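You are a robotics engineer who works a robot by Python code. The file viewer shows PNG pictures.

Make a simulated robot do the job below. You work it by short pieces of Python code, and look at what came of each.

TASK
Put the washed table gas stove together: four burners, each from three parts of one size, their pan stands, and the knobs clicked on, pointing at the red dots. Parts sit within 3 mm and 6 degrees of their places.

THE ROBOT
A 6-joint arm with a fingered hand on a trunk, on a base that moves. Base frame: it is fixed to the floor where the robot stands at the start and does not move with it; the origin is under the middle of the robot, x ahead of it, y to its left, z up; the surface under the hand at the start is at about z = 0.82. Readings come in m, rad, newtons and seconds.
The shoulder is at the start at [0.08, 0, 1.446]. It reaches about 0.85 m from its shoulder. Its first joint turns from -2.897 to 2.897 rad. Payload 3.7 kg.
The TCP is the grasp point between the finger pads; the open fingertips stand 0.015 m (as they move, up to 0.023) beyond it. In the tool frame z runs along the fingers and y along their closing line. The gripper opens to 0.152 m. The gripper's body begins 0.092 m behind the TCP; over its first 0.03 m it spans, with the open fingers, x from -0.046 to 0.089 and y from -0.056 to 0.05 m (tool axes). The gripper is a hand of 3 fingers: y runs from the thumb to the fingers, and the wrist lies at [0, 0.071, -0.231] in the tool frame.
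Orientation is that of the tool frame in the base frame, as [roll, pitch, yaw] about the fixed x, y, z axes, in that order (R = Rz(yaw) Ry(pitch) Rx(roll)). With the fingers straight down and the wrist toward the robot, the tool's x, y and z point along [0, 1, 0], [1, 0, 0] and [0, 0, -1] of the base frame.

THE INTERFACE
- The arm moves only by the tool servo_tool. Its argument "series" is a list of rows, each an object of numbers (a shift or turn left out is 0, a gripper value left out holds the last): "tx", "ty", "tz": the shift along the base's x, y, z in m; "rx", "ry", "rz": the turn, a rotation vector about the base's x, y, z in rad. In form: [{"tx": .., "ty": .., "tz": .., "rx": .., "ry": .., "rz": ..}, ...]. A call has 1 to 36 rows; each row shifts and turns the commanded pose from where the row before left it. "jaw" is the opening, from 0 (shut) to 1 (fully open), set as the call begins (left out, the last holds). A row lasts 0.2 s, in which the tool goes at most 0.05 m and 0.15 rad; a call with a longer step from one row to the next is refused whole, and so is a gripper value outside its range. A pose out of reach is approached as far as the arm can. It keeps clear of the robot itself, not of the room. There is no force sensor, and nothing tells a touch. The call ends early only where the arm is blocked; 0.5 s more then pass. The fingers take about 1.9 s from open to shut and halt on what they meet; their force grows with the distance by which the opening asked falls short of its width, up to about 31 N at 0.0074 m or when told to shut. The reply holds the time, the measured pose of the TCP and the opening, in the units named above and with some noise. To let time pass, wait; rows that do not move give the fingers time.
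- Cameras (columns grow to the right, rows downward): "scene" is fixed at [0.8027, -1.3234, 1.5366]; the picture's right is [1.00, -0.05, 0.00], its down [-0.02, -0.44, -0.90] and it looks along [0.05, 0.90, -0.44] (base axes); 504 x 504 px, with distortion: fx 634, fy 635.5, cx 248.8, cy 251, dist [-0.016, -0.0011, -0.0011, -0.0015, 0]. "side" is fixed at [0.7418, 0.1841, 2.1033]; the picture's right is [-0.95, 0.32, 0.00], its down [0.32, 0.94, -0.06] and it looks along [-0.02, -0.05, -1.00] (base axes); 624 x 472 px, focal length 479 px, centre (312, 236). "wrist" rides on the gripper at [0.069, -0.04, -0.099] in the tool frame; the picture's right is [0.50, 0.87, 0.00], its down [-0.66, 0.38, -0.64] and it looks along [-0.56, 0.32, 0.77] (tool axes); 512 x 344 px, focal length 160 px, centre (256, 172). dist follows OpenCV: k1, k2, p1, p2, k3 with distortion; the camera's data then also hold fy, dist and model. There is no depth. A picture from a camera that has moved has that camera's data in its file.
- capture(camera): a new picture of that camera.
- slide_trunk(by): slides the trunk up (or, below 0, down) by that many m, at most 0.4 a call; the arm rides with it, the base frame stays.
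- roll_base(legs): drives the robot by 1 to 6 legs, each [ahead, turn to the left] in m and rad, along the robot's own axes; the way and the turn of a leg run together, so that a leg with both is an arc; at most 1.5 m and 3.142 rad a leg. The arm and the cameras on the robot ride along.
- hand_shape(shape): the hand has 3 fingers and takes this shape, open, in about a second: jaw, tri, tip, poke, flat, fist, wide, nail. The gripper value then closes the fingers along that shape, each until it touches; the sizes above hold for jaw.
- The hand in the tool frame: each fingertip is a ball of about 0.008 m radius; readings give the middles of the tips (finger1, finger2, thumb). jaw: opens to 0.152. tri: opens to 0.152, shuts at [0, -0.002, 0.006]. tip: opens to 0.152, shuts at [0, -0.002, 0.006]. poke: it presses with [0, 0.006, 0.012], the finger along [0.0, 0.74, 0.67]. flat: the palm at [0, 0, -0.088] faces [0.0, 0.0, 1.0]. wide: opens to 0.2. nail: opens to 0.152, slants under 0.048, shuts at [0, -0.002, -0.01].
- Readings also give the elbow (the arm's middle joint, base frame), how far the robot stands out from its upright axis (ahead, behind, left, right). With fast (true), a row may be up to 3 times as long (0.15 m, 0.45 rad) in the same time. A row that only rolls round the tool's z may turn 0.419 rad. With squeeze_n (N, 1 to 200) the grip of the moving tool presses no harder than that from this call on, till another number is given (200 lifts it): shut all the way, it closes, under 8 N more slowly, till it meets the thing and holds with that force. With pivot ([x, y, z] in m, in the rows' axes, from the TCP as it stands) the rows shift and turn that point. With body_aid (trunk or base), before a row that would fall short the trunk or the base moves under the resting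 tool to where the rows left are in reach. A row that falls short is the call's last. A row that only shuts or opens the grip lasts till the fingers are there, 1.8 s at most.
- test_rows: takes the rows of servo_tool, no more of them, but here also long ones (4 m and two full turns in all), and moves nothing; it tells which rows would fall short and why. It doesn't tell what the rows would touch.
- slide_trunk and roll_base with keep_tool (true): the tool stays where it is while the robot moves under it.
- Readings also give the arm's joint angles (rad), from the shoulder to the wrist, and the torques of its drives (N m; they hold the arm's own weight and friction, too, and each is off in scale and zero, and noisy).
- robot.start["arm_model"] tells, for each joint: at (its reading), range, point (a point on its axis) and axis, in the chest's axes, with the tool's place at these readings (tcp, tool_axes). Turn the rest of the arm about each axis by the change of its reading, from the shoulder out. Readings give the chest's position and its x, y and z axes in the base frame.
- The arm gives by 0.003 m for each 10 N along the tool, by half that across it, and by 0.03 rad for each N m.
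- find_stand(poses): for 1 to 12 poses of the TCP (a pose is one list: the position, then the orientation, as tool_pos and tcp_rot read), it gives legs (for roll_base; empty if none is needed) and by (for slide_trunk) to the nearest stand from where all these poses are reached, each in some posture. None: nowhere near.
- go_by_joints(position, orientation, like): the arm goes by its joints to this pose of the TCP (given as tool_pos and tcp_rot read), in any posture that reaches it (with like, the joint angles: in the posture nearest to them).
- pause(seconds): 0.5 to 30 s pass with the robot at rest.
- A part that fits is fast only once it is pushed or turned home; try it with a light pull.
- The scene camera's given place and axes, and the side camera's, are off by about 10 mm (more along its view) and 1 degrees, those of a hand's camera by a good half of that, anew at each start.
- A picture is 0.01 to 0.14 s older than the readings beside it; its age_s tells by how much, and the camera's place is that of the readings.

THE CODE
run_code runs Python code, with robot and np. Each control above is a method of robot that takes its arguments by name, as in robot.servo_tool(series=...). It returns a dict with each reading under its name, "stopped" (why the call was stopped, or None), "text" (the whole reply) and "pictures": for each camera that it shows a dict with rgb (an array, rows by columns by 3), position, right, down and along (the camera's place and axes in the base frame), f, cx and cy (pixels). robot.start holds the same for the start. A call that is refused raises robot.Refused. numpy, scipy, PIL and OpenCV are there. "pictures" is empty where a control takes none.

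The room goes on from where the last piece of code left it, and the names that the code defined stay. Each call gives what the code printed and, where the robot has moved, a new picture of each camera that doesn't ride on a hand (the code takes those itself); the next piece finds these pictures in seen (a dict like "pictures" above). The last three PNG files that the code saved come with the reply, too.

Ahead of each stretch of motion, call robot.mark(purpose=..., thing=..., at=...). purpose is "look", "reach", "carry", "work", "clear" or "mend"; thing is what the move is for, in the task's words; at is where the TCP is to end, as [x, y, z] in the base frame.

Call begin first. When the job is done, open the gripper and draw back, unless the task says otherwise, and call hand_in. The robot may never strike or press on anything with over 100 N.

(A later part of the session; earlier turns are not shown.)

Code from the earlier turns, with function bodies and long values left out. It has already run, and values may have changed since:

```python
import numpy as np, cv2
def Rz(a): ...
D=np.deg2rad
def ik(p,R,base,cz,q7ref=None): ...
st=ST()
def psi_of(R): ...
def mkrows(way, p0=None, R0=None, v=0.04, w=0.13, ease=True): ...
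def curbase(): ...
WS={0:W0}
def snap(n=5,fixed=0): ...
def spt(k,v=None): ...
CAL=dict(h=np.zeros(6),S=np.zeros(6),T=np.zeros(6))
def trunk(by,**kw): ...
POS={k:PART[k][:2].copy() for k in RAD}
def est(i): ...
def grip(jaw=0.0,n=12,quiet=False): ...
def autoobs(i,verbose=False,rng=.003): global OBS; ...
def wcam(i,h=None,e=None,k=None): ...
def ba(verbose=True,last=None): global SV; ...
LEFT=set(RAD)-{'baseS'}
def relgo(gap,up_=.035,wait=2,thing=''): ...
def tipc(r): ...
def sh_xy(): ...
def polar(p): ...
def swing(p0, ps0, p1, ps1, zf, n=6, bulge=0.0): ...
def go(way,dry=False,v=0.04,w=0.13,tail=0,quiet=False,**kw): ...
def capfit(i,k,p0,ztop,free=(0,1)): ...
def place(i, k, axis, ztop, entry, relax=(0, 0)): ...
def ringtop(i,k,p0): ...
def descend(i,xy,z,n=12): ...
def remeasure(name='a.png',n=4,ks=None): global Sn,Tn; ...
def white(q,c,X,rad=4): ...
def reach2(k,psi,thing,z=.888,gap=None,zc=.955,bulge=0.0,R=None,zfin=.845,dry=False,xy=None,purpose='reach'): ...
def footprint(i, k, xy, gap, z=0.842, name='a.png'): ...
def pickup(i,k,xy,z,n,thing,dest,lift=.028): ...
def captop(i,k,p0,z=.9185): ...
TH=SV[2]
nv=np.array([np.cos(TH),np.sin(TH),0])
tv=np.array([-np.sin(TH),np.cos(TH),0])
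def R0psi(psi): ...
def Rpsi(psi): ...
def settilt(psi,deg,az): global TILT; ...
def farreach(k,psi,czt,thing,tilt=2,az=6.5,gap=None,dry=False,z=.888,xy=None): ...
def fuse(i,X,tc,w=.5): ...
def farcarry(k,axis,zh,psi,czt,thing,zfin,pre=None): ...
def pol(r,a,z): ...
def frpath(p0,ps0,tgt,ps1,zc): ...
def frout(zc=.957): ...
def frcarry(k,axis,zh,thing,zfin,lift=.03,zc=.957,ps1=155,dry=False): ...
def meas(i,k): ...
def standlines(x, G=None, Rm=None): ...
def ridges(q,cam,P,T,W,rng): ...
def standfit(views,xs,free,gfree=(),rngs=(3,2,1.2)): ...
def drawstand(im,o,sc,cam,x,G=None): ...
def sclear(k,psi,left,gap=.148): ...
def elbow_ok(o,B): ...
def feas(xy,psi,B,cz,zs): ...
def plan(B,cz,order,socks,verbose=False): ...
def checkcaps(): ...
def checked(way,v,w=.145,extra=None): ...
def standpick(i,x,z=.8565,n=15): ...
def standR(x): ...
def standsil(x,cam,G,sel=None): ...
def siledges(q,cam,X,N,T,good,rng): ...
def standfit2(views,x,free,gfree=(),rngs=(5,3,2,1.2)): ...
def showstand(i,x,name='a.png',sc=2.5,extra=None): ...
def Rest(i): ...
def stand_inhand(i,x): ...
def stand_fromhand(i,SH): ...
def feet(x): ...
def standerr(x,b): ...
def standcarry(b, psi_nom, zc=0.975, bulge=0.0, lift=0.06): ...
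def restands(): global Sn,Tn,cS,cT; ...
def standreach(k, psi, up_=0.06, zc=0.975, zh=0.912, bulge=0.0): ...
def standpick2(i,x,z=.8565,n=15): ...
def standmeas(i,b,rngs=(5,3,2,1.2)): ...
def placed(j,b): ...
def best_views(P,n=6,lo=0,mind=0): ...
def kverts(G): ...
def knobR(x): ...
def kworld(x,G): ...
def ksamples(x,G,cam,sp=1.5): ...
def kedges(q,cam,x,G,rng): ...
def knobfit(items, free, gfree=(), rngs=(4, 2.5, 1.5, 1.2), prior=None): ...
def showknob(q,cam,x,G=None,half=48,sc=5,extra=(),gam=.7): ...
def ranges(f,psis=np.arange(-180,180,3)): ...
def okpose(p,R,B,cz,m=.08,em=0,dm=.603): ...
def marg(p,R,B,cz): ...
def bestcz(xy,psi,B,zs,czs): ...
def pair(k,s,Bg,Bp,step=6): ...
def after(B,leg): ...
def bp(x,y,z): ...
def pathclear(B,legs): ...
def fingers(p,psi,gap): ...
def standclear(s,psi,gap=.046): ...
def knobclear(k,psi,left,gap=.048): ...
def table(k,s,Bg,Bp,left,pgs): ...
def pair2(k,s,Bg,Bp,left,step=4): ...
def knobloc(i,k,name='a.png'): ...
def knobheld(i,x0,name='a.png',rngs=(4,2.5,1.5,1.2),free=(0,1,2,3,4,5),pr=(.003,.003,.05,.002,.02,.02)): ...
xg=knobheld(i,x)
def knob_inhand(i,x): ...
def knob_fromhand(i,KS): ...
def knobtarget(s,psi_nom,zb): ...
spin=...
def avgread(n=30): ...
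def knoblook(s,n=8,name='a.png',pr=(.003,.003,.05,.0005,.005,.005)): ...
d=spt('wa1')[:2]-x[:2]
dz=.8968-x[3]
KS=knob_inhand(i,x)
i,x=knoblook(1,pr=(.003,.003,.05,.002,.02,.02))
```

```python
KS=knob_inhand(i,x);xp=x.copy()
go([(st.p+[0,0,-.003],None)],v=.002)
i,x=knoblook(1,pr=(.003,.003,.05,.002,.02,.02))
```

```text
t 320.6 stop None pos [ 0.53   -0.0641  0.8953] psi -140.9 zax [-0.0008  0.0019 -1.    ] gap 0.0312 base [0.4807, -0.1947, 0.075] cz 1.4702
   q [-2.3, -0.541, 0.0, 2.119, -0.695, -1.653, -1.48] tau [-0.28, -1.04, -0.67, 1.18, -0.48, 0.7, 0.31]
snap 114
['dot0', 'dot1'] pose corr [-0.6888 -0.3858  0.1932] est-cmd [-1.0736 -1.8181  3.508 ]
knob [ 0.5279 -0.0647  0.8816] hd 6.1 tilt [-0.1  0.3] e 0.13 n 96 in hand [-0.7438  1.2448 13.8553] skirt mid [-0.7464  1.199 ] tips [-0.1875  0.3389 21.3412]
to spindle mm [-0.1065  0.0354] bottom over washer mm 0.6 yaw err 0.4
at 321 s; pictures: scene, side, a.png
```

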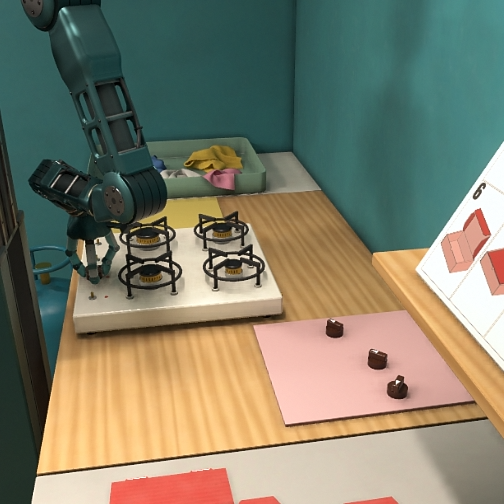

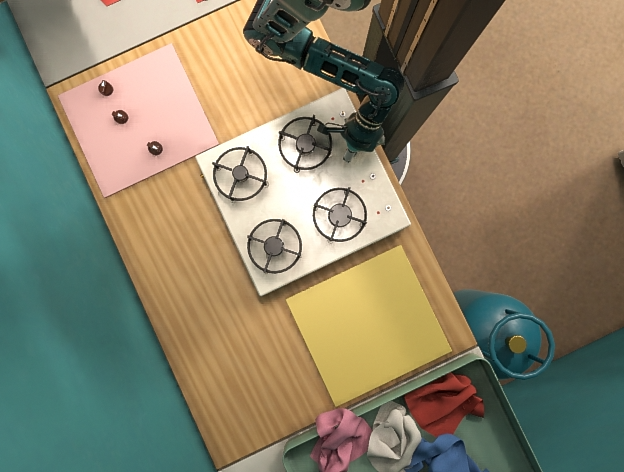

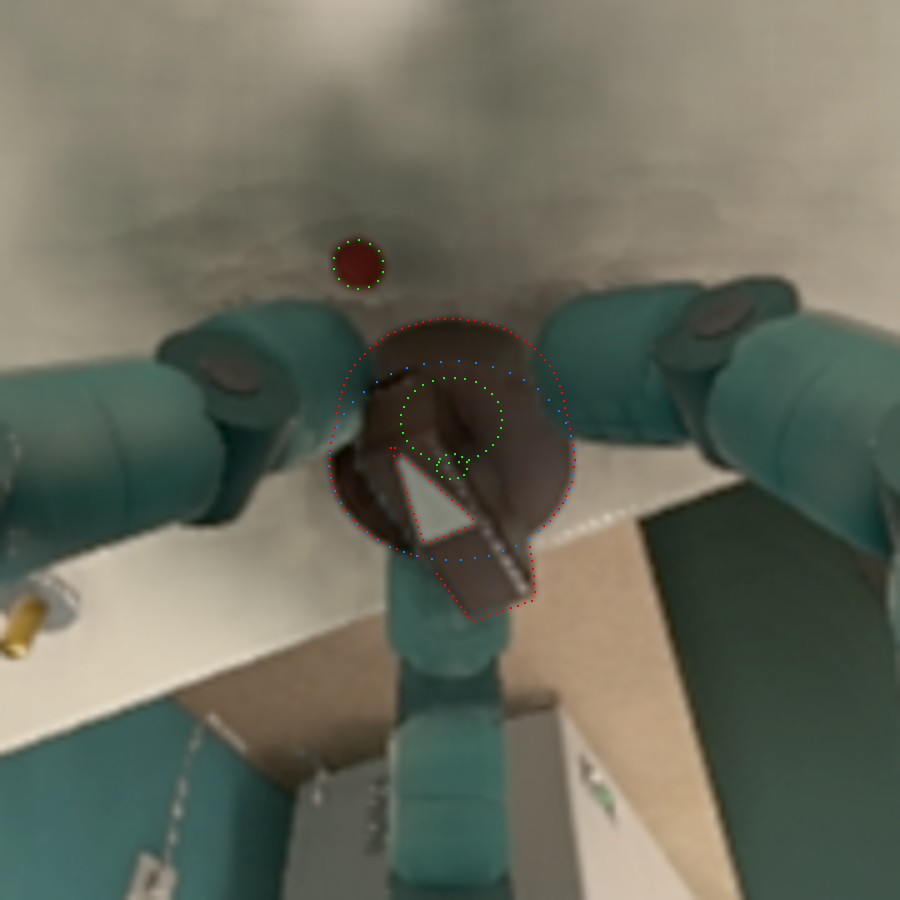

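```python
KS=knob_inhand(i,x);xp=x.copy()
robot.mark(purpose='work',thing='knob',at=[float(st.p[0]),float(st.p[1]),float(st.p[2]+.0085)])
go([(st.p+[0,0,.0085],None)],v=.003,jaw=0.0,squeeze_n=3)
i=snap(8,0);autoobs(i,False,.004);ba(False);print('est',est(i),'est-cmd',(est(i)-st.p)*1000)
x=knobheld(i,xp,None,(3,2,1.2),pr=(.003,.003,.05,.003,.02,.02));print('knob rose mm %.1f'%((x[3]-xp[3])*1000))
showknob(WS[i],wcam(i),x,None,90,5,extra=spin(1)).save('a.png')
```

```text
t 321.9 stop None pos [ 0.529  -0.0644  0.8978] psi -140.9 zax [-0.0012 -0.001  -1.    ] gap 0.0319 base [0.4807, -0.1947, 0.075] cz 1.4695
   q [-2.302, -0.539, 0.0, 2.128, -0.695, -1.663, -1.487] tau [0.01, -0.66, 0.11, 5.23, -1.53, 0.22, 0.21]
snap 115
est [ 0.5292 -0.0642  0.8976] est-cmd [-1.1855 -1.4845 -2.8741]
knob [ 0.5279 -0.0646  0.8817] hd 6.2 tilt [0.1 0.2] e 0.13 n 95 in hand [-0.4068  1.2622 15.9184] skirt mid [-0.3786  1.2597] tips [ 1.1156  0.4085 23.5263]
knob rose mm 0.1
at 322 s; pictures: scene, side, a.png
```

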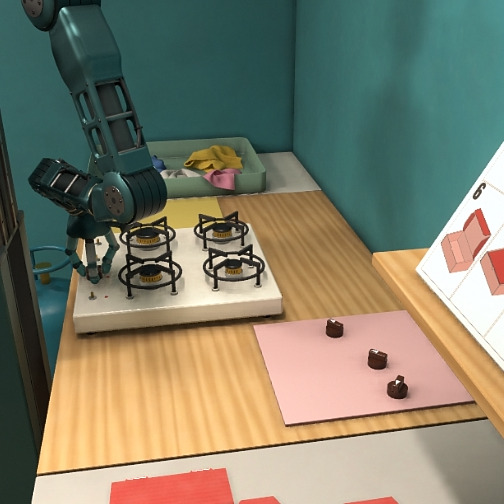

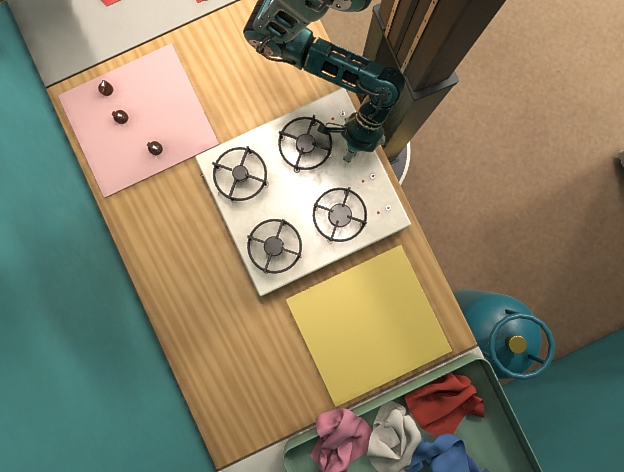

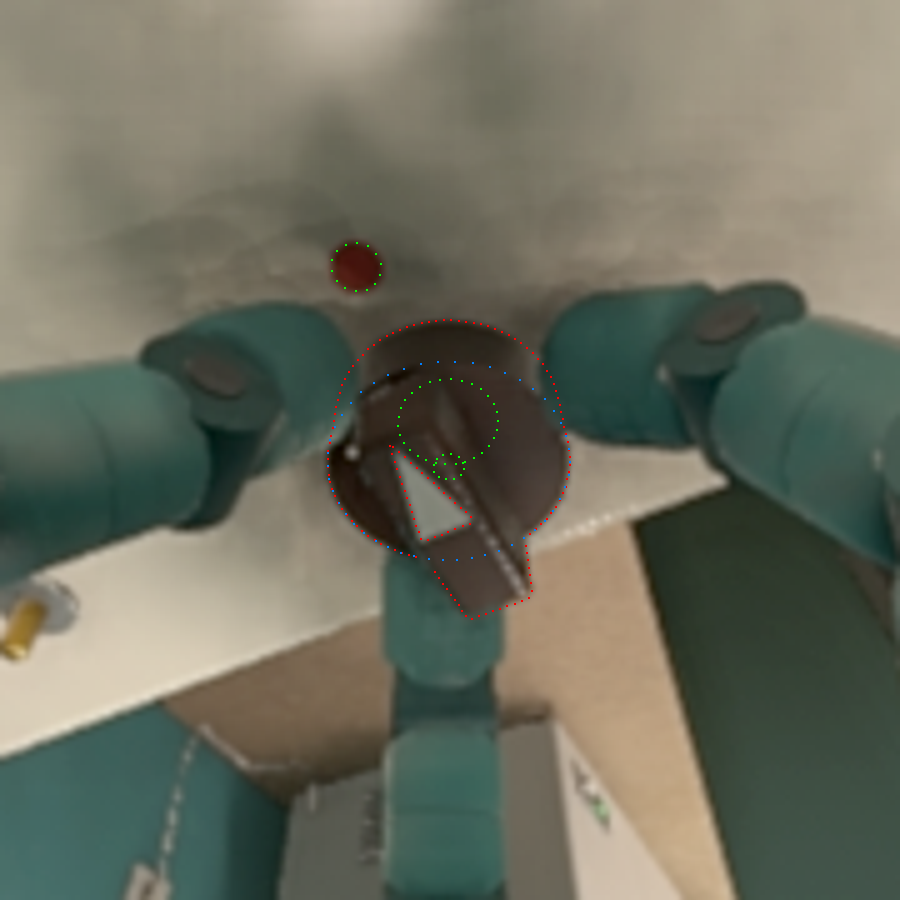

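```python
go([(st.p+[0,0,.0025],None)],v=.003)
i=snap(8,0);autoobs(i,False,.004);ba(False);print('est',est(i),'est-cmd',(est(i)-st.p)*1000)
x=knobheld(i,xp,None,(3,2,1.2),pr=(.003,.003,.05,.003,.02,.02));print('knob rose mm %.1f'%((x[3]-xp[3])*1000))
showknob(WS[i],wcam(i),x,None,90,5,extra=spin(1)).save('a.png')
```

```text
t 322.6 stop None pos [ 0.5282 -0.0642  0.8977] psi -141.0 zax [-0.0012 -0.001  -1.    ] gap 0.0315 base [0.4807, -0.1947, 0.075] cz 1.4696
   q [-2.3, -0.539, 0.0, 2.133, -0.695, -1.667, -1.491] tau [0.38, -0.57, -0.01, 6.03, -1.54, 0.16, 0.07]
snap 116
est [ 0.5292 -0.0638  0.899 ] est-cmd [-1.156  -1.1136 -3.9933]
knob [ 0.5282 -0.0647  0.882 ] hd 6.3 tilt [0.2 0.4] e 0.12 n 88 in hand [ 0.0517  1.3055 16.975 ] skirt mid [0.1108 1.2931] tips [ 0.4481  0.9727 24.074 ]
knob rose mm 0.4
at 323 s; pictures: scene, side, a.png
```

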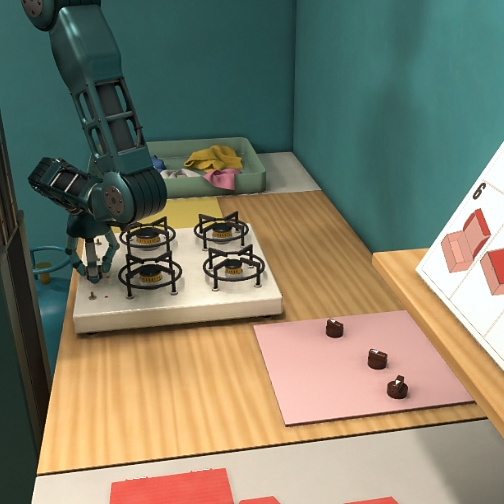

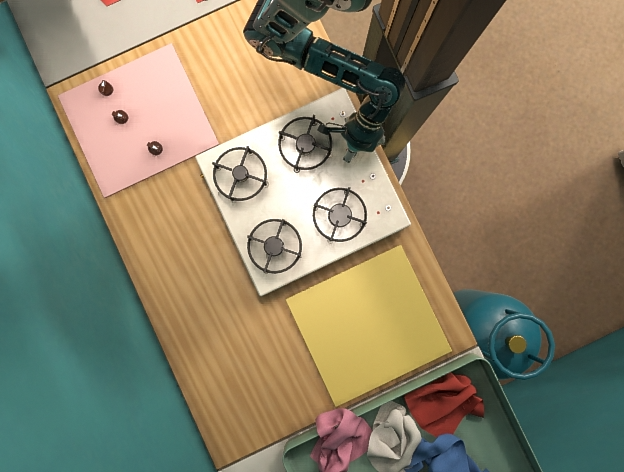

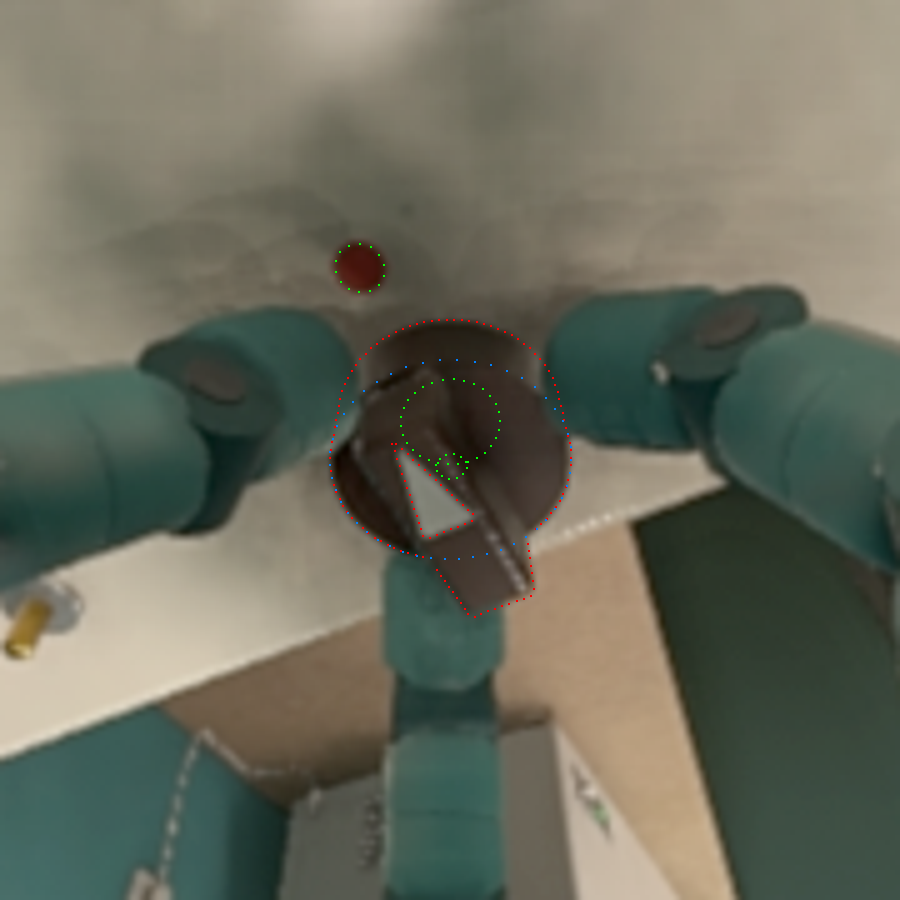

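```python
relgo(.045,.05,wait=1,thing='knob')
j=snap(8,0);print(autoobs(j,False,.004));ba(False)
xk1=knobheld(j,xp,None,(3,2,1.2),pr=(.003,.003,.05,.003,.02,.02));print('off spindle',(xk1[:2]-spt('wa1')[:2])*1000)
showknob(WS[j],wcam(j),xk1,None,90,5,extra=spin(1)).save('a.png')
out=remeasure('b.png',6)
Bd,cz=curbase()
for ps in (116,122,128):
    for c_ in (1.27,1.29,1.31):
        o=ik(np.r_[POS['knobA'],.843],R0psi(ps),Bd,c_);print(ps,c_,o and (round(o['mar'],2),round(o['d'],3),o['el'].round(2)))
print(polar(np.r_[POS['knobA'],0]),polar(np.r_[POS['knobB'],0]),polar(st.p))
```

```text
t 324.8 stop None pos [ 0.5302 -0.0647  0.9543] psi -141.0 zax [-0.0019 -0.0002 -1.    ] gap 0.0477 base [0.4807, -0.1947, 0.075] cz 1.4698
   q [-2.299, -0.546, 0.0, 2.342, -0.717, -1.817, -1.623] tau [-0.25, -1.93, -0.2, 4.37, -0.96, 0.07, 0.07]
snap 117
['dot0', 'dot1']
knob [ 0.5278 -0.0646  0.8811] hd 5.7 tilt [-0.3  0.8] e 0.13 n 107 in hand [-1.1044  2.0714 72.4059] skirt mid [-1.0739  1.9499] tips [-0.4048  0.5487 31.7527]
off spindle [0.0683 0.0987]
knobA [ 1.1117 -0.4381] moved mm [-0.2 -0.6] 0.59
knobB [ 1.0968 -0.3521] moved mm [-0.1 -0.5] 0.5
knobD [ 1.0353 -0.2413] moved mm [ 0.  -0.4] 0.4
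116 1.27 (np.float64(0.72), np.float64(0.586), array([ 0.83, -0.29,  1.08]))
116 1.29 (np.float64(0.63), np.float64(0.593), array([ 0.83, -0.29,  1.11]))
116 1.31 (np.float64(0.49), np.float64(0.601), array([ 0.84, -0.29,  1.14]))
122 1.27 (np.float64(0.59), np.float64(0.582), array([ 0.83, -0.29,  1.08]))
122 1.29 (np.float64(0.63), np.float64(0.589), array([ 0.83, -0.29,  1.1 ]))
122 1.31 (np.float64(0.58), np.float64(0.596), array([ 0.83, -0.29,  1.12]))
128 1.27 (np.float64(0.47), np.float64(0.578), array([ 0.82, -0.29,  1.07]))
128 1.29 (np.float64(0.5), np.float64(0.585), array([ 0.82, -0.29,  1.09]))
128 1.31 (np.float64(0.54), np.float64(0.593), array([ 0.82, -0.29,  1.12]))
(np.float64(0.6049538195108226), np.float64(-24.279567610213483)) (np.float64(0.5607153629098673), np.float64(-16.884431563820726)) (np.float64(0.12956418756212176), np.float64(103.3838140731175))
at 325 s; pictures: scene, side, a.png, b.png
```

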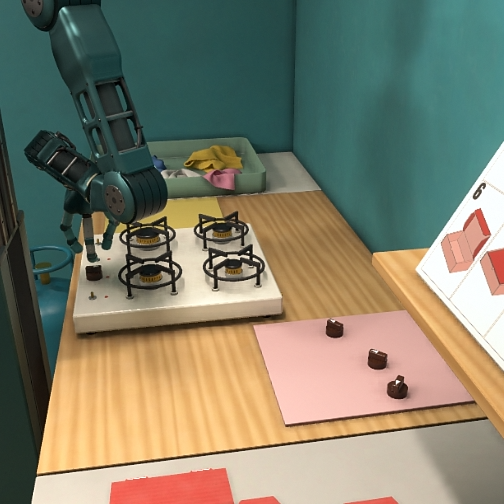

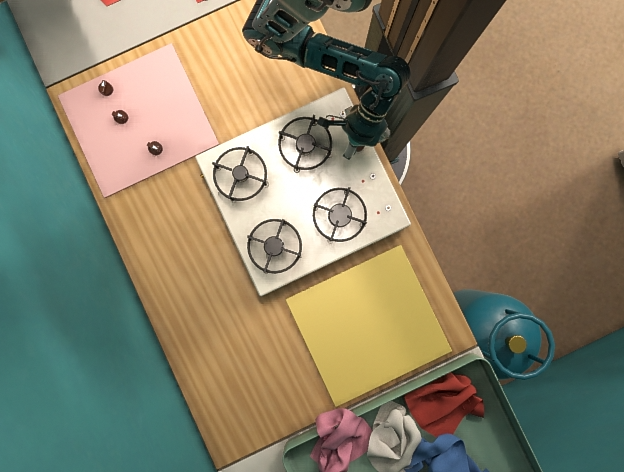

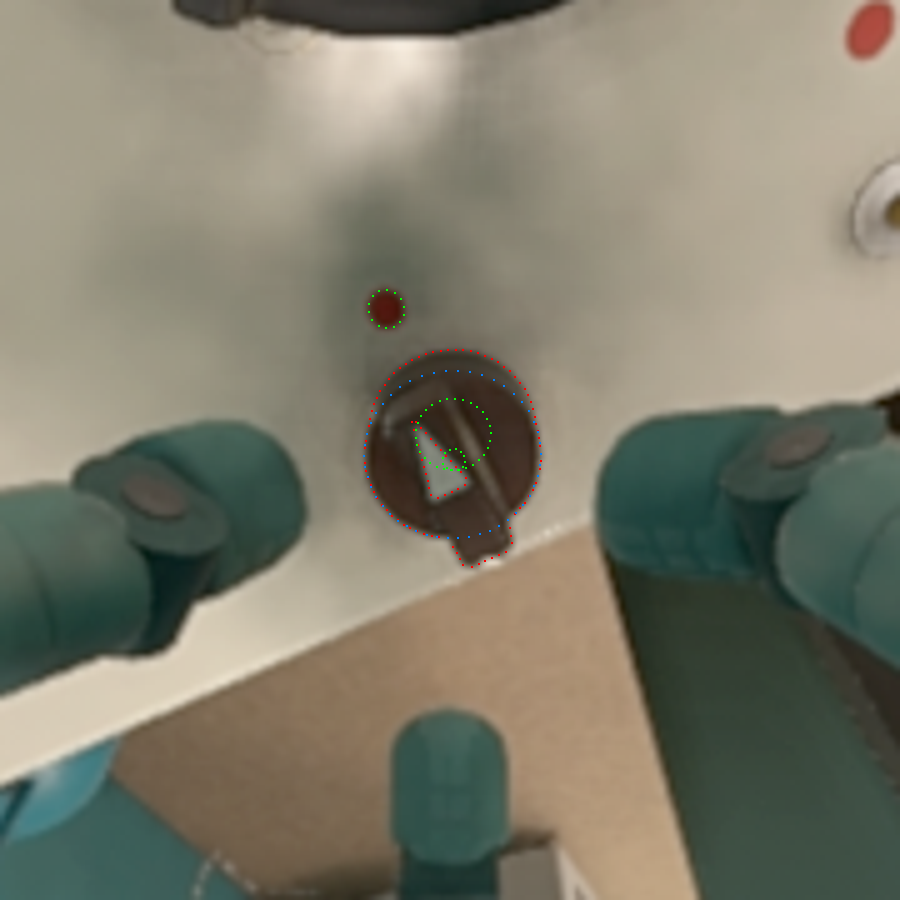

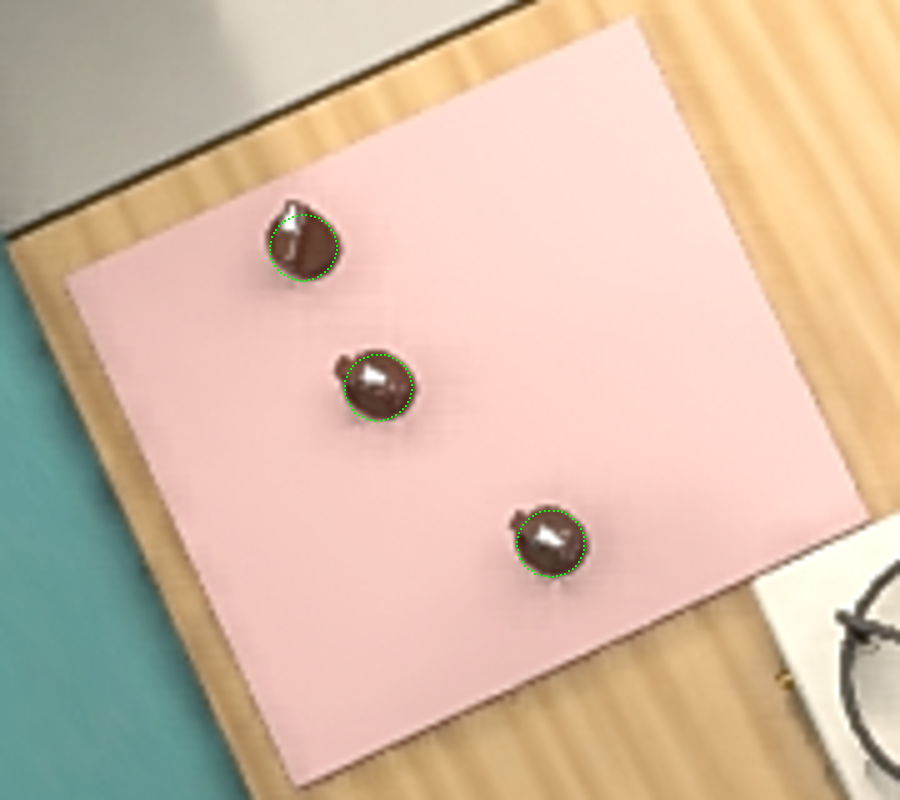

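```python
p0=st.p.copy();ps0=psi_of(st.R)%360;p1=np.r_[sh_xy()+.56*np.array([np.cos(D(-14.5)),np.sin(D(-14.5))]),1.10];print(p1[:2]@nv[:2],p1[:2]@tv[:2])
way=swing(p0,ps0,p1,133,lambda f:p0[2]+.022*min(1,f*8)+(p1[2]-p0[2]-.022)*f**2,8,-.04);v=[.02,.03]+[.047]*6
ok=checked(way,v);print(min(elbow_ok(ik(p,R,Bd,cz),Bd) for p,R in mkrows(way,v=v)[1]))
assert ok
robot.mark(purpose='reach',thing='knob',at=[float(POS['knobA'][0]),float(POS['knobA'][1]),.843])
go(way,v=v,w=.145);trunk(float(1.29-curbase()[1]))
pA=np.r_[POS['knobA'],.886];way=[((st.p+pA)/2+[0,0,.004],R0psi(129)),(pA,R0psi(126))]
assert checked(way,.035,extra=[dict(tz=-.043)])
go(way,v=.035);i=snap(6,0);x=knobloc(i,'knobA')
```

```text
1.0582642376555234 -0.4515077501369673
n=21 minmargin 0.19 elbowz 1.127 maxdq 0.20 dmax 0.521 every row is in reach
0.05051644616734488
t 329.6 stop None pos [ 1.1026 -0.329   1.098 ] psi 133.1 zax [-0.0045  0.0062 -1.    ] gap 0.0477 base [0.4807, -0.1947, 0.075] cz 1.4698
   q [0.255, 0.735, 0.0, 1.312, -0.393, -1.466, -2.58] tau [-0.35, 14.17, 0.19, 4.71, -0.74, 0.54, 0.06]
t 332.2 stop None pos [ 1.1011 -0.3305  0.9194] psi 133.1 zax [-0.0031  0.0048 -1.    ] gap 0.0477 base [0.4807, -0.1947, 0.075] cz 1.292
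   q [0.257, 0.733, 0.0, 1.309, -0.393, -1.461, -2.578] tau [0.87, 14.58, -0.21, 4.1, -0.6, 0.62, 0.05]
cmd est [ 1.1025 -0.3289  0.9202]
n=5 minmargin 0.43 elbowz 1.061 maxdq 0.12 dmax 0.572 every row is in reach
t 333.6 stop None pos [ 1.1112 -0.4404  0.8844] psi 126.1 zax [ 0.0037  0.0034 -1.    ] gap 0.0479 base [0.4807, -0.1947, 0.075] cz 1.2919
   q [0.438, 0.862, 0.0, 0.911, -0.386, -1.185, -2.527] tau [-0.31, 15.78, -0.72, 4.55, -0.74, 0.46, -0.02]
snap 118
knobA [ 1.1117 -0.4389] vs fixed [-0.0922 -1.4506] heading -123.4 0.19 106 est-cmd [-0.0006 -0.0029 -0.0016] tips [-0.0004  0.0005  0.0318]
at 334 s; pictures: scene, side, a.png
```

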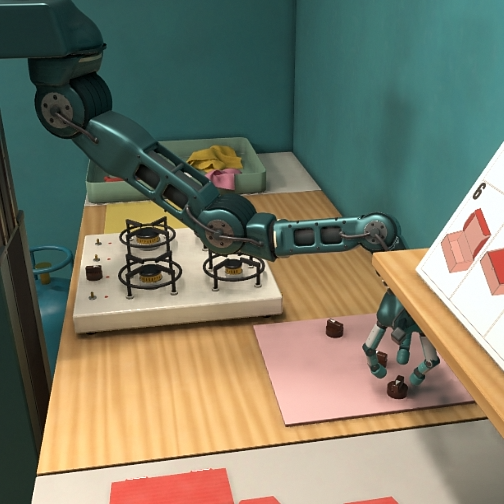

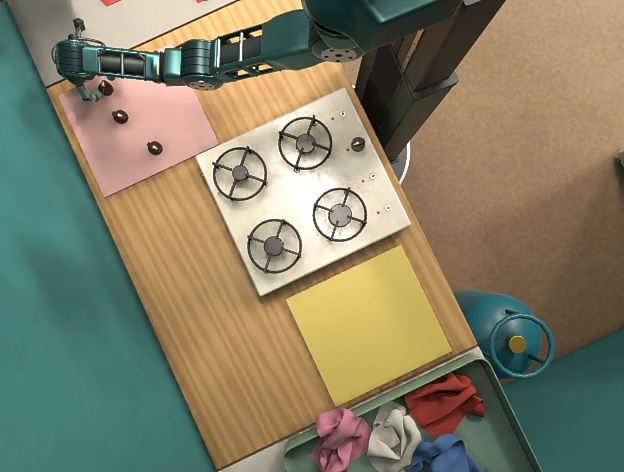

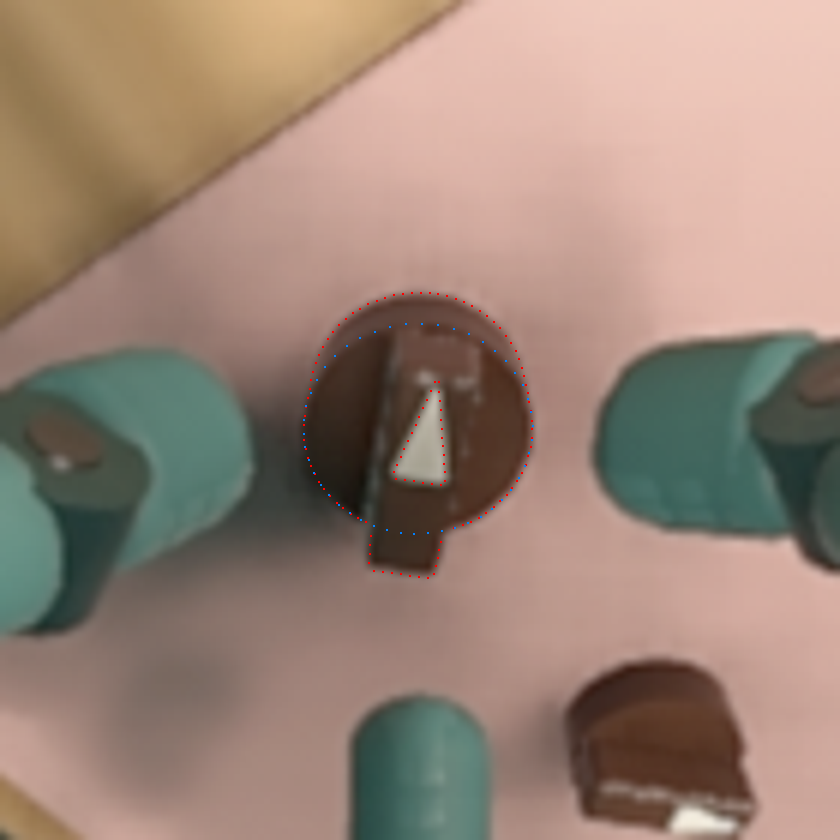

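```python
i=descend(i,x[:2],.8438,18)
print('est',est(i),'est-cmd',est(i)-st.p)
xg=knobheld(i,x)
```

```text
t 334.7 stop None pos [ 1.1118 -0.439   0.8438] psi 126.2 zax [ 0.0043  0.0026 -1.    ] gap 0.048 base [0.4807, -0.1947, 0.075] cz 1.2921
   q [0.435, 0.871, 0.0, 0.735, -0.421, -1.031, -2.45] tau [0.59, 14.84, -0.14, 3.61, -0.53, 0.47, 0.01]
tips [[0.0243, 0.0135, 0.0067], [-0.0197, 0.0122, 0.0053], [0.0005, -0.0234, 0.0066]] gap 0.0315
snap 119
est [ 1.1122 -0.4393  0.8441] est-cmd [ 0.0002 -0.0019  0.0003]
knob [ 1.1101 -0.4396  0.828 ] hd -122.8 tilt [ 0.2 -0.2] e 0.19 n 75 in hand [ 1.9322  1.1079 16.0764] skirt mid [1.9241 1.0596] tips [ 2.6399  1.3451 24.8375]
at 336 s; pictures: scene, side, a.png
```

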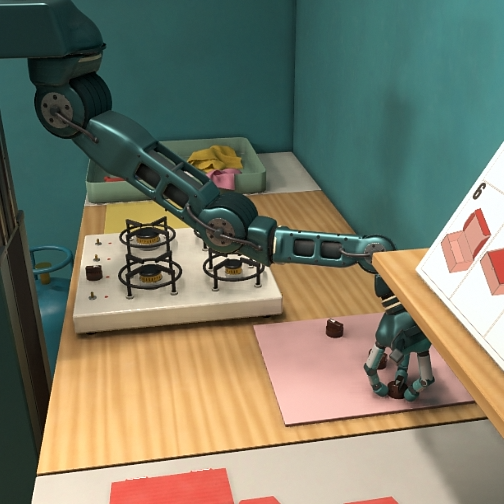

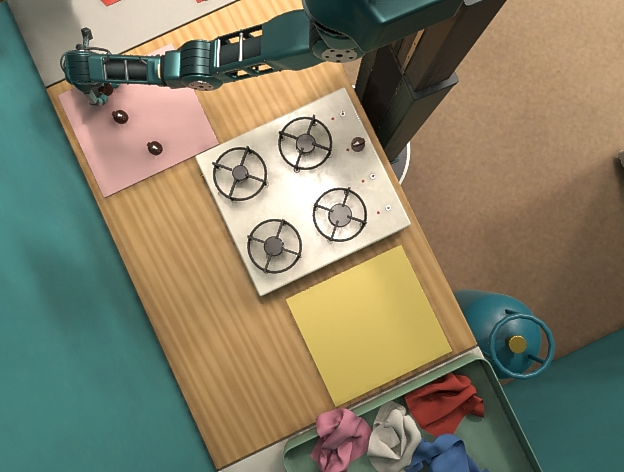

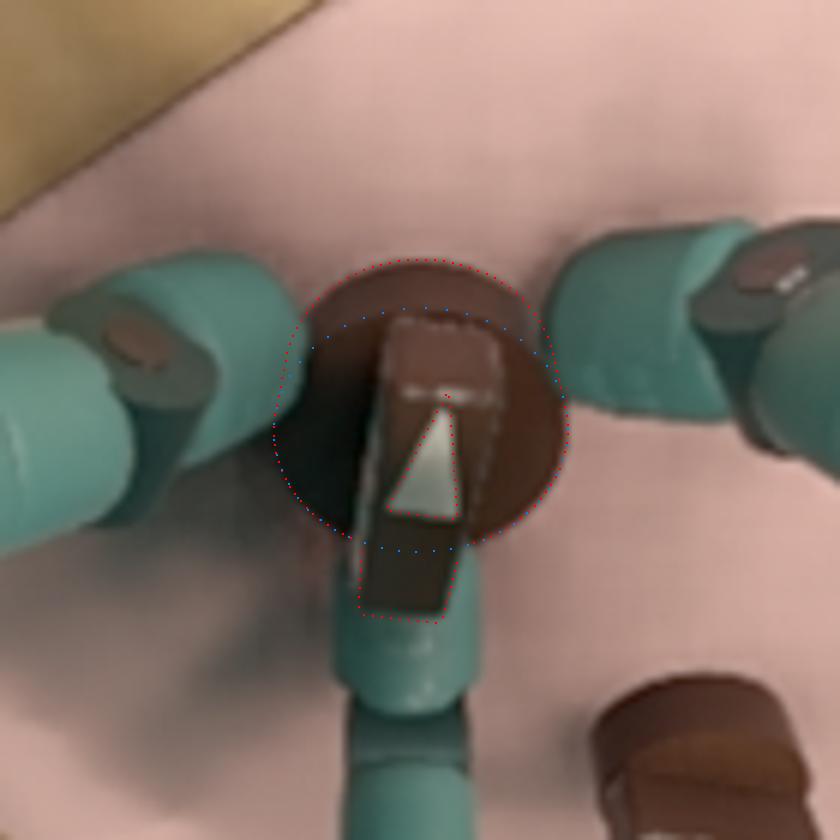

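```python
grip(0,20,True);i=snap(6,0);print('est',est(i),'est-cmd',est(i)-st.p,st.r['t'])
xg=knobheld(i,xg)
```

```text
tips [[0.021, 0.012, 0.005], [-0.0176, 0.0116, 0.0052], [0.0002, -0.0222, 0.0055]] gap 0.0313
snap 120
est [ 1.1141 -0.4395  0.8428] est-cmd [ 0.0021 -0.0021 -0.001 ] 336.1
knob [ 1.1123 -0.4403  0.828 ] hd -121.9 tilt [ 0.7 -0.1] e 0.13 n 74 in hand [ 1.9946  0.4452 14.8123] skirt mid [2.0273 0.3075] tips [ 1.8198  0.24   22.4984]
at 336 s; pictures: scene, side, a.png
```

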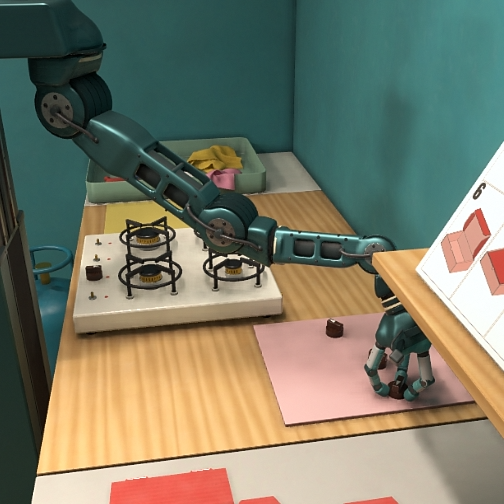

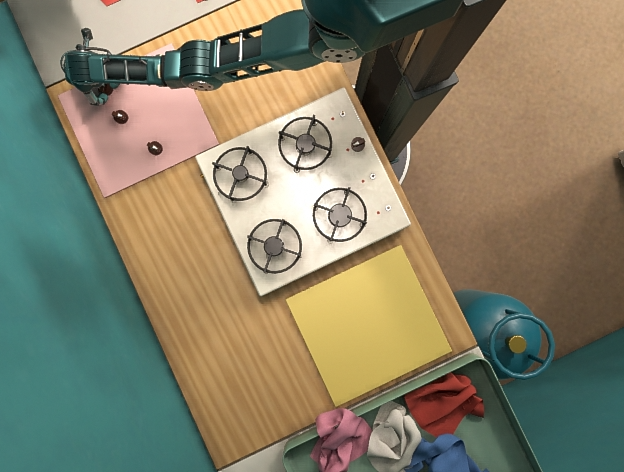

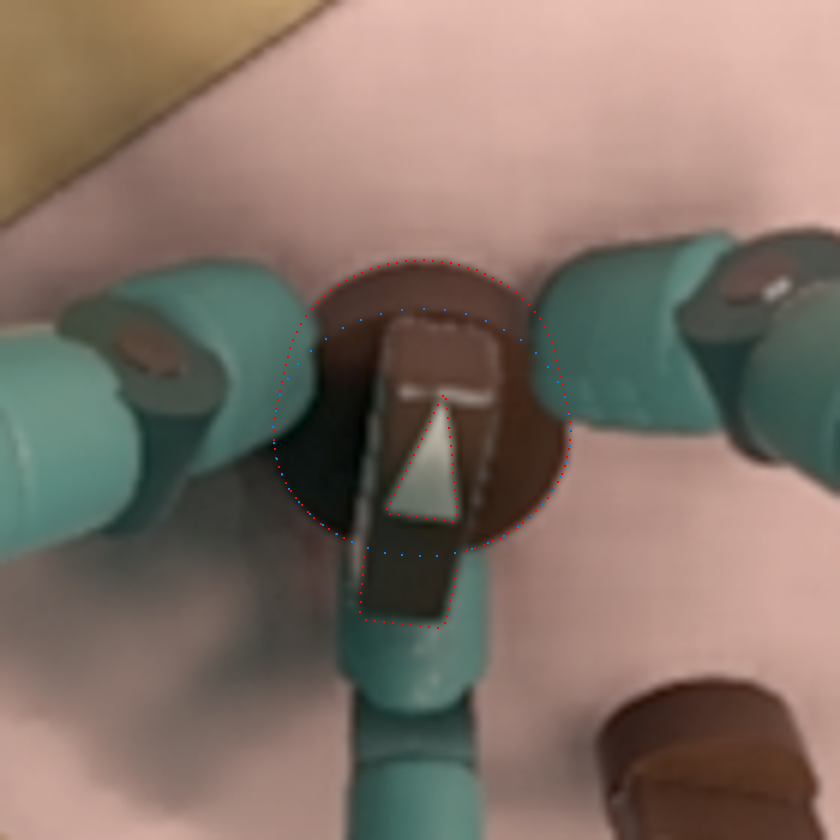

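```python
KS=knob_inhand(i,xg);LEFT.discard('knobA')
tgt,psi=knobtarget(2,255,.934);print(tgt,psi)
robot.mark(purpose='carry',thing='knob',at=[float(tgt[0]),float(tgt[1]),.897])
p1=np.r_[sh_xy()+.53*np.array([np.cos(D(-15)),np.sin(D(-15))]),.895]
way=[(st.p+[0,0,.042],None),(p1,R0psi(134))];assert checked(way,[.022,.04])
go(way,v=[.022,.04]);assert tipc(st.r)[2]>.0205
trunk(float(1.470-curbase()[1]))
Bd,cz=curbase();p0=st.p.copy();ps0=psi_of(st.R)%360
w=swing(p0,ps0,tgt,psi,lambda f:.975+(p0[2]-.975)*(1-f)**2 if f<1 else .966,8,-.03)
way=w+[(tgt,R0psi(psi))];v=[.047]*6+[.036,.028,.014]
ok=checked(way,v,extra=[dict(tz=-.03),dict(tz=-.03)]);print(min(elbow_ok(ik(p,R,Bd,cz),Bd) for p,R in mkrows(way,v=v)[1]))
if ok:
    go(way,v=v,w=.145);i,x=knoblook(2,pr=(.003,.003,.05,.001,.01,.01))
```

```text
[0.5159 0.0257 0.9488] 254.54829730032418
n=6 minmargin 0.40 elbowz 1.032 maxdq 0.19 dmax 0.587 every row is in reach
t 337.8 stop None pos [ 1.0733 -0.3278  0.8929] psi 134.3 zax [ 0.0039 -0.0012 -1.    ] gap 0.0317 base [0.4807, -0.1947, 0.075] cz 1.2919
   q [0.26, 0.611, 0.0, 1.442, -0.382, -1.456, -2.601] tau [1.33, 14.02, -0.12, 4.22, -0.54, 0.37, -0.03]
t 340.4 stop None pos [ 1.0738 -0.3291  1.0703] psi 134.2 zax [ 0.0025  0.0003 -1.    ] gap 0.0321 base [0.4807, -0.1947, 0.075] cz 1.4684
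   q [0.264, 0.614, 0.0, 1.442, -0.38, -1.461, -2.604] tau [0.29, 13.97, -0.42, 4.84, -0.58, 0.49, -0.06]
cmd est [ 1.0723 -0.3259  1.0731]
n=21 minmargin 0.25 elbowz 1.125 maxdq 0.15 dmax 0.499 every row is in reach
0.053976682198127596
t 345.1 stop None pos [0.5182 0.0227 0.9462] psi -105.5 zax [-0.0007  0.005  -1.    ] gap 0.0319 base [0.4807, -0.1947, 0.075] cz 1.4684
   q [-1.888, -0.419, 0.0, 2.258, -0.426, -1.278, -2.47] tau [1.1, 0.16, -0.27, 4.8, -0.55, 0.58, 0.0]
snap 121
['dot0', 'dot1', 'dot2', 'dot3'] pose corr [-0.4736  0.1644  0.9557] est-cmd [ 1.8406 -2.8074 -1.6566]
knob [0.5188 0.0225 0.9325] hd 5.0 tilt [-0.4  0.6] e 0.19 n 78 in hand [ 1.2022  0.1227 14.6099] skirt mid [ 1.2645 -0.0053] tips [ 1.7663  0.1902 22.5594]
to spindle mm [-1.1288  2.2205] bottom over washer mm 51.5 yaw err 1.5
at 345 s; pictures: scene, side, a.png
```

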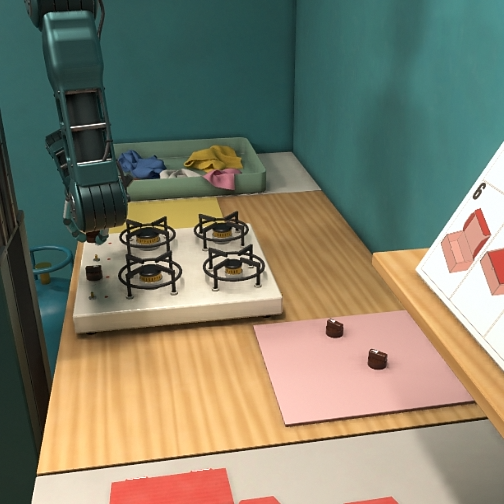

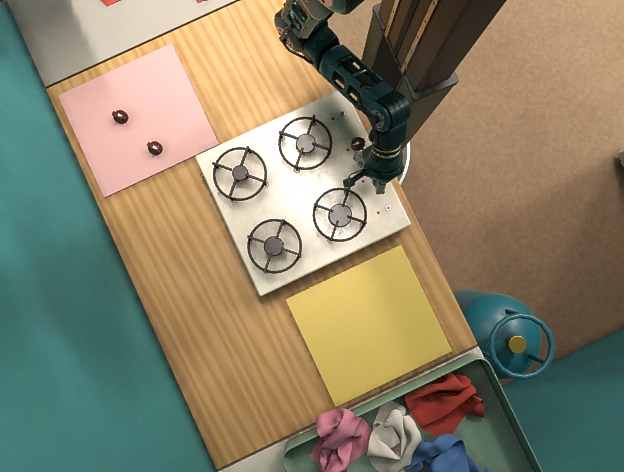

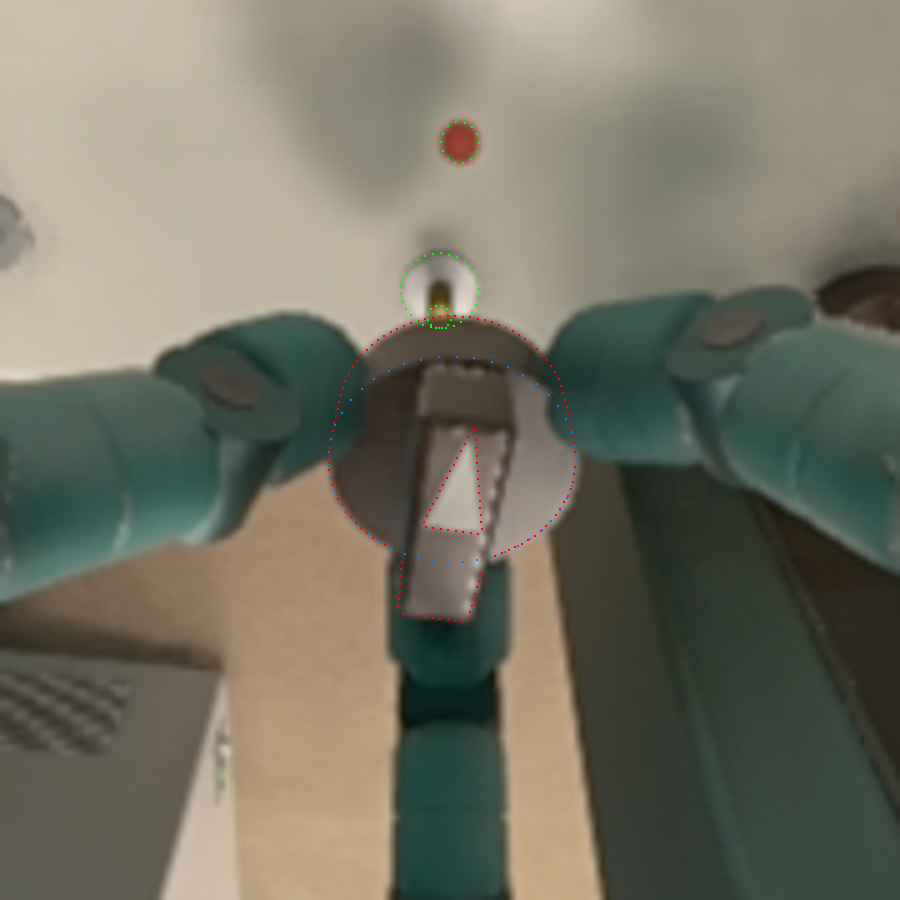

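```python
def knobdown(s,x,fy=.7):
    d=spt('wa%d'%s)[:2]-x[:2];dz=.8968-x[3];dy=fy*((TH-x[2]+np.pi)%(2*np.pi)-np.pi)
    go([(st.p+[d[0],d[1],dz*.45],Rz(dy)@st.R),(st.p+[d[0],d[1],dz],None)],v=[.014,.008])
    return knoblook(s)
KS=knob_inhand(i,x);i,x=knobdown(2,x)
```

```text
t 346.6 stop None pos [0.5154 0.0247 0.9119] psi -104.4 zax [-0.0018  0.0011 -1.    ] gap 0.0321 base [0.4807, -0.1947, 0.075] cz 1.4684
   q [-1.89, -0.421, 0.0, 2.119, -0.438, -1.145, -2.426] tau [-0.45, 0.17, -0.14, 4.78, -0.68, 0.52, -0.07]
snap 122
['dot0', 'dot1', 'dot2', 'dot3'] pose corr [ 0.1743  0.0794 -1.4087] est-cmd [ 0.8174 -3.1128 -2.5778]
knob [0.5168 0.0244 0.896 ] hd 6.2 tilt [-0.7  0.7] e 0.23 n 79 in hand [ 1.3292  0.1018 14.4612] skirt mid [ 1.3884 -0.044 ] tips [ 1.7663  0.1902 22.5594]
to spindle mm [0.8986 0.33  ] bottom over washer mm 15.0 yaw err 0.3
at 347 s; pictures: scene, side, a.png
```

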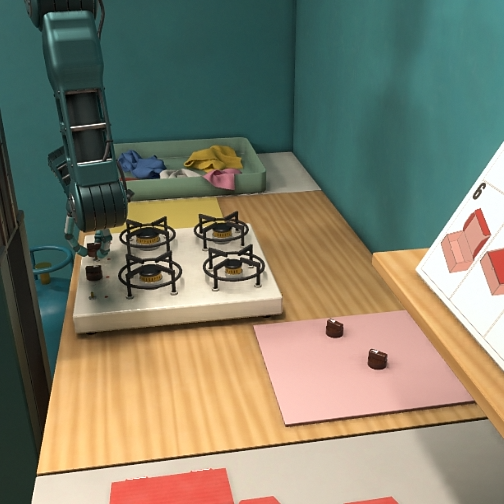

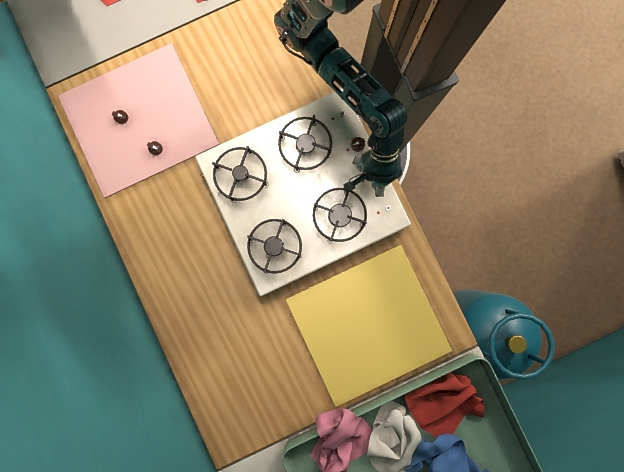

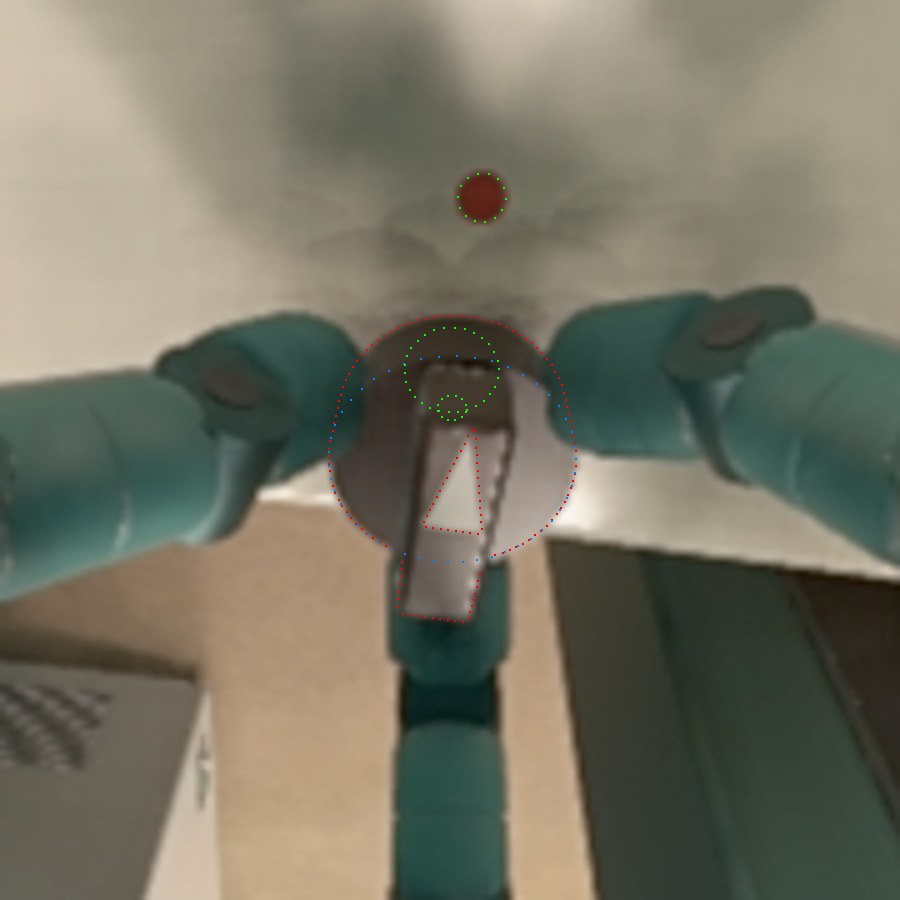

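```python
KS=knob_inhand(i,x)
go([(st.p+[.001,.0003,-.0012],None),(st.p+[.001,.0003,-.008],None)],v=[.0012,.003])
i,x=knoblook(2,pr=(.003,.003,.05,.001,.02,.02))
```

```text
t 348.1 stop None pos [0.5158 0.0262 0.9032] psi -104.4 zax [-0.0037  0.0016 -1.    ] gap 0.0322 base [0.4807, -0.1947, 0.075] cz 1.4684
   q [-1.88, -0.419, 0.0, 2.087, -0.438, -1.112, -2.423] tau [0.04, 0.02, -0.36, 4.97, -0.66, 0.56, -0.06]
snap 123
['dot0', 'dot1', 'dot2', 'dot3'] pose corr [ 1.2642 -0.631  -0.773 ] est-cmd [ 1.3073 -2.6233 -2.6421]
knob [0.5183 0.0251 0.8877] hd 6.1 tilt [-0.6  0.4] e 0.19 n 73 in hand [ 1.3427  0.1671 14.7285] skirt mid [1.3441 0.0574] tips [ 1.7663  0.1902 22.5594]
to spindle mm [-0.6037 -0.3947] bottom over washer mm 6.6 yaw err 0.4
at 348 s; pictures: scene, side, a.png
```

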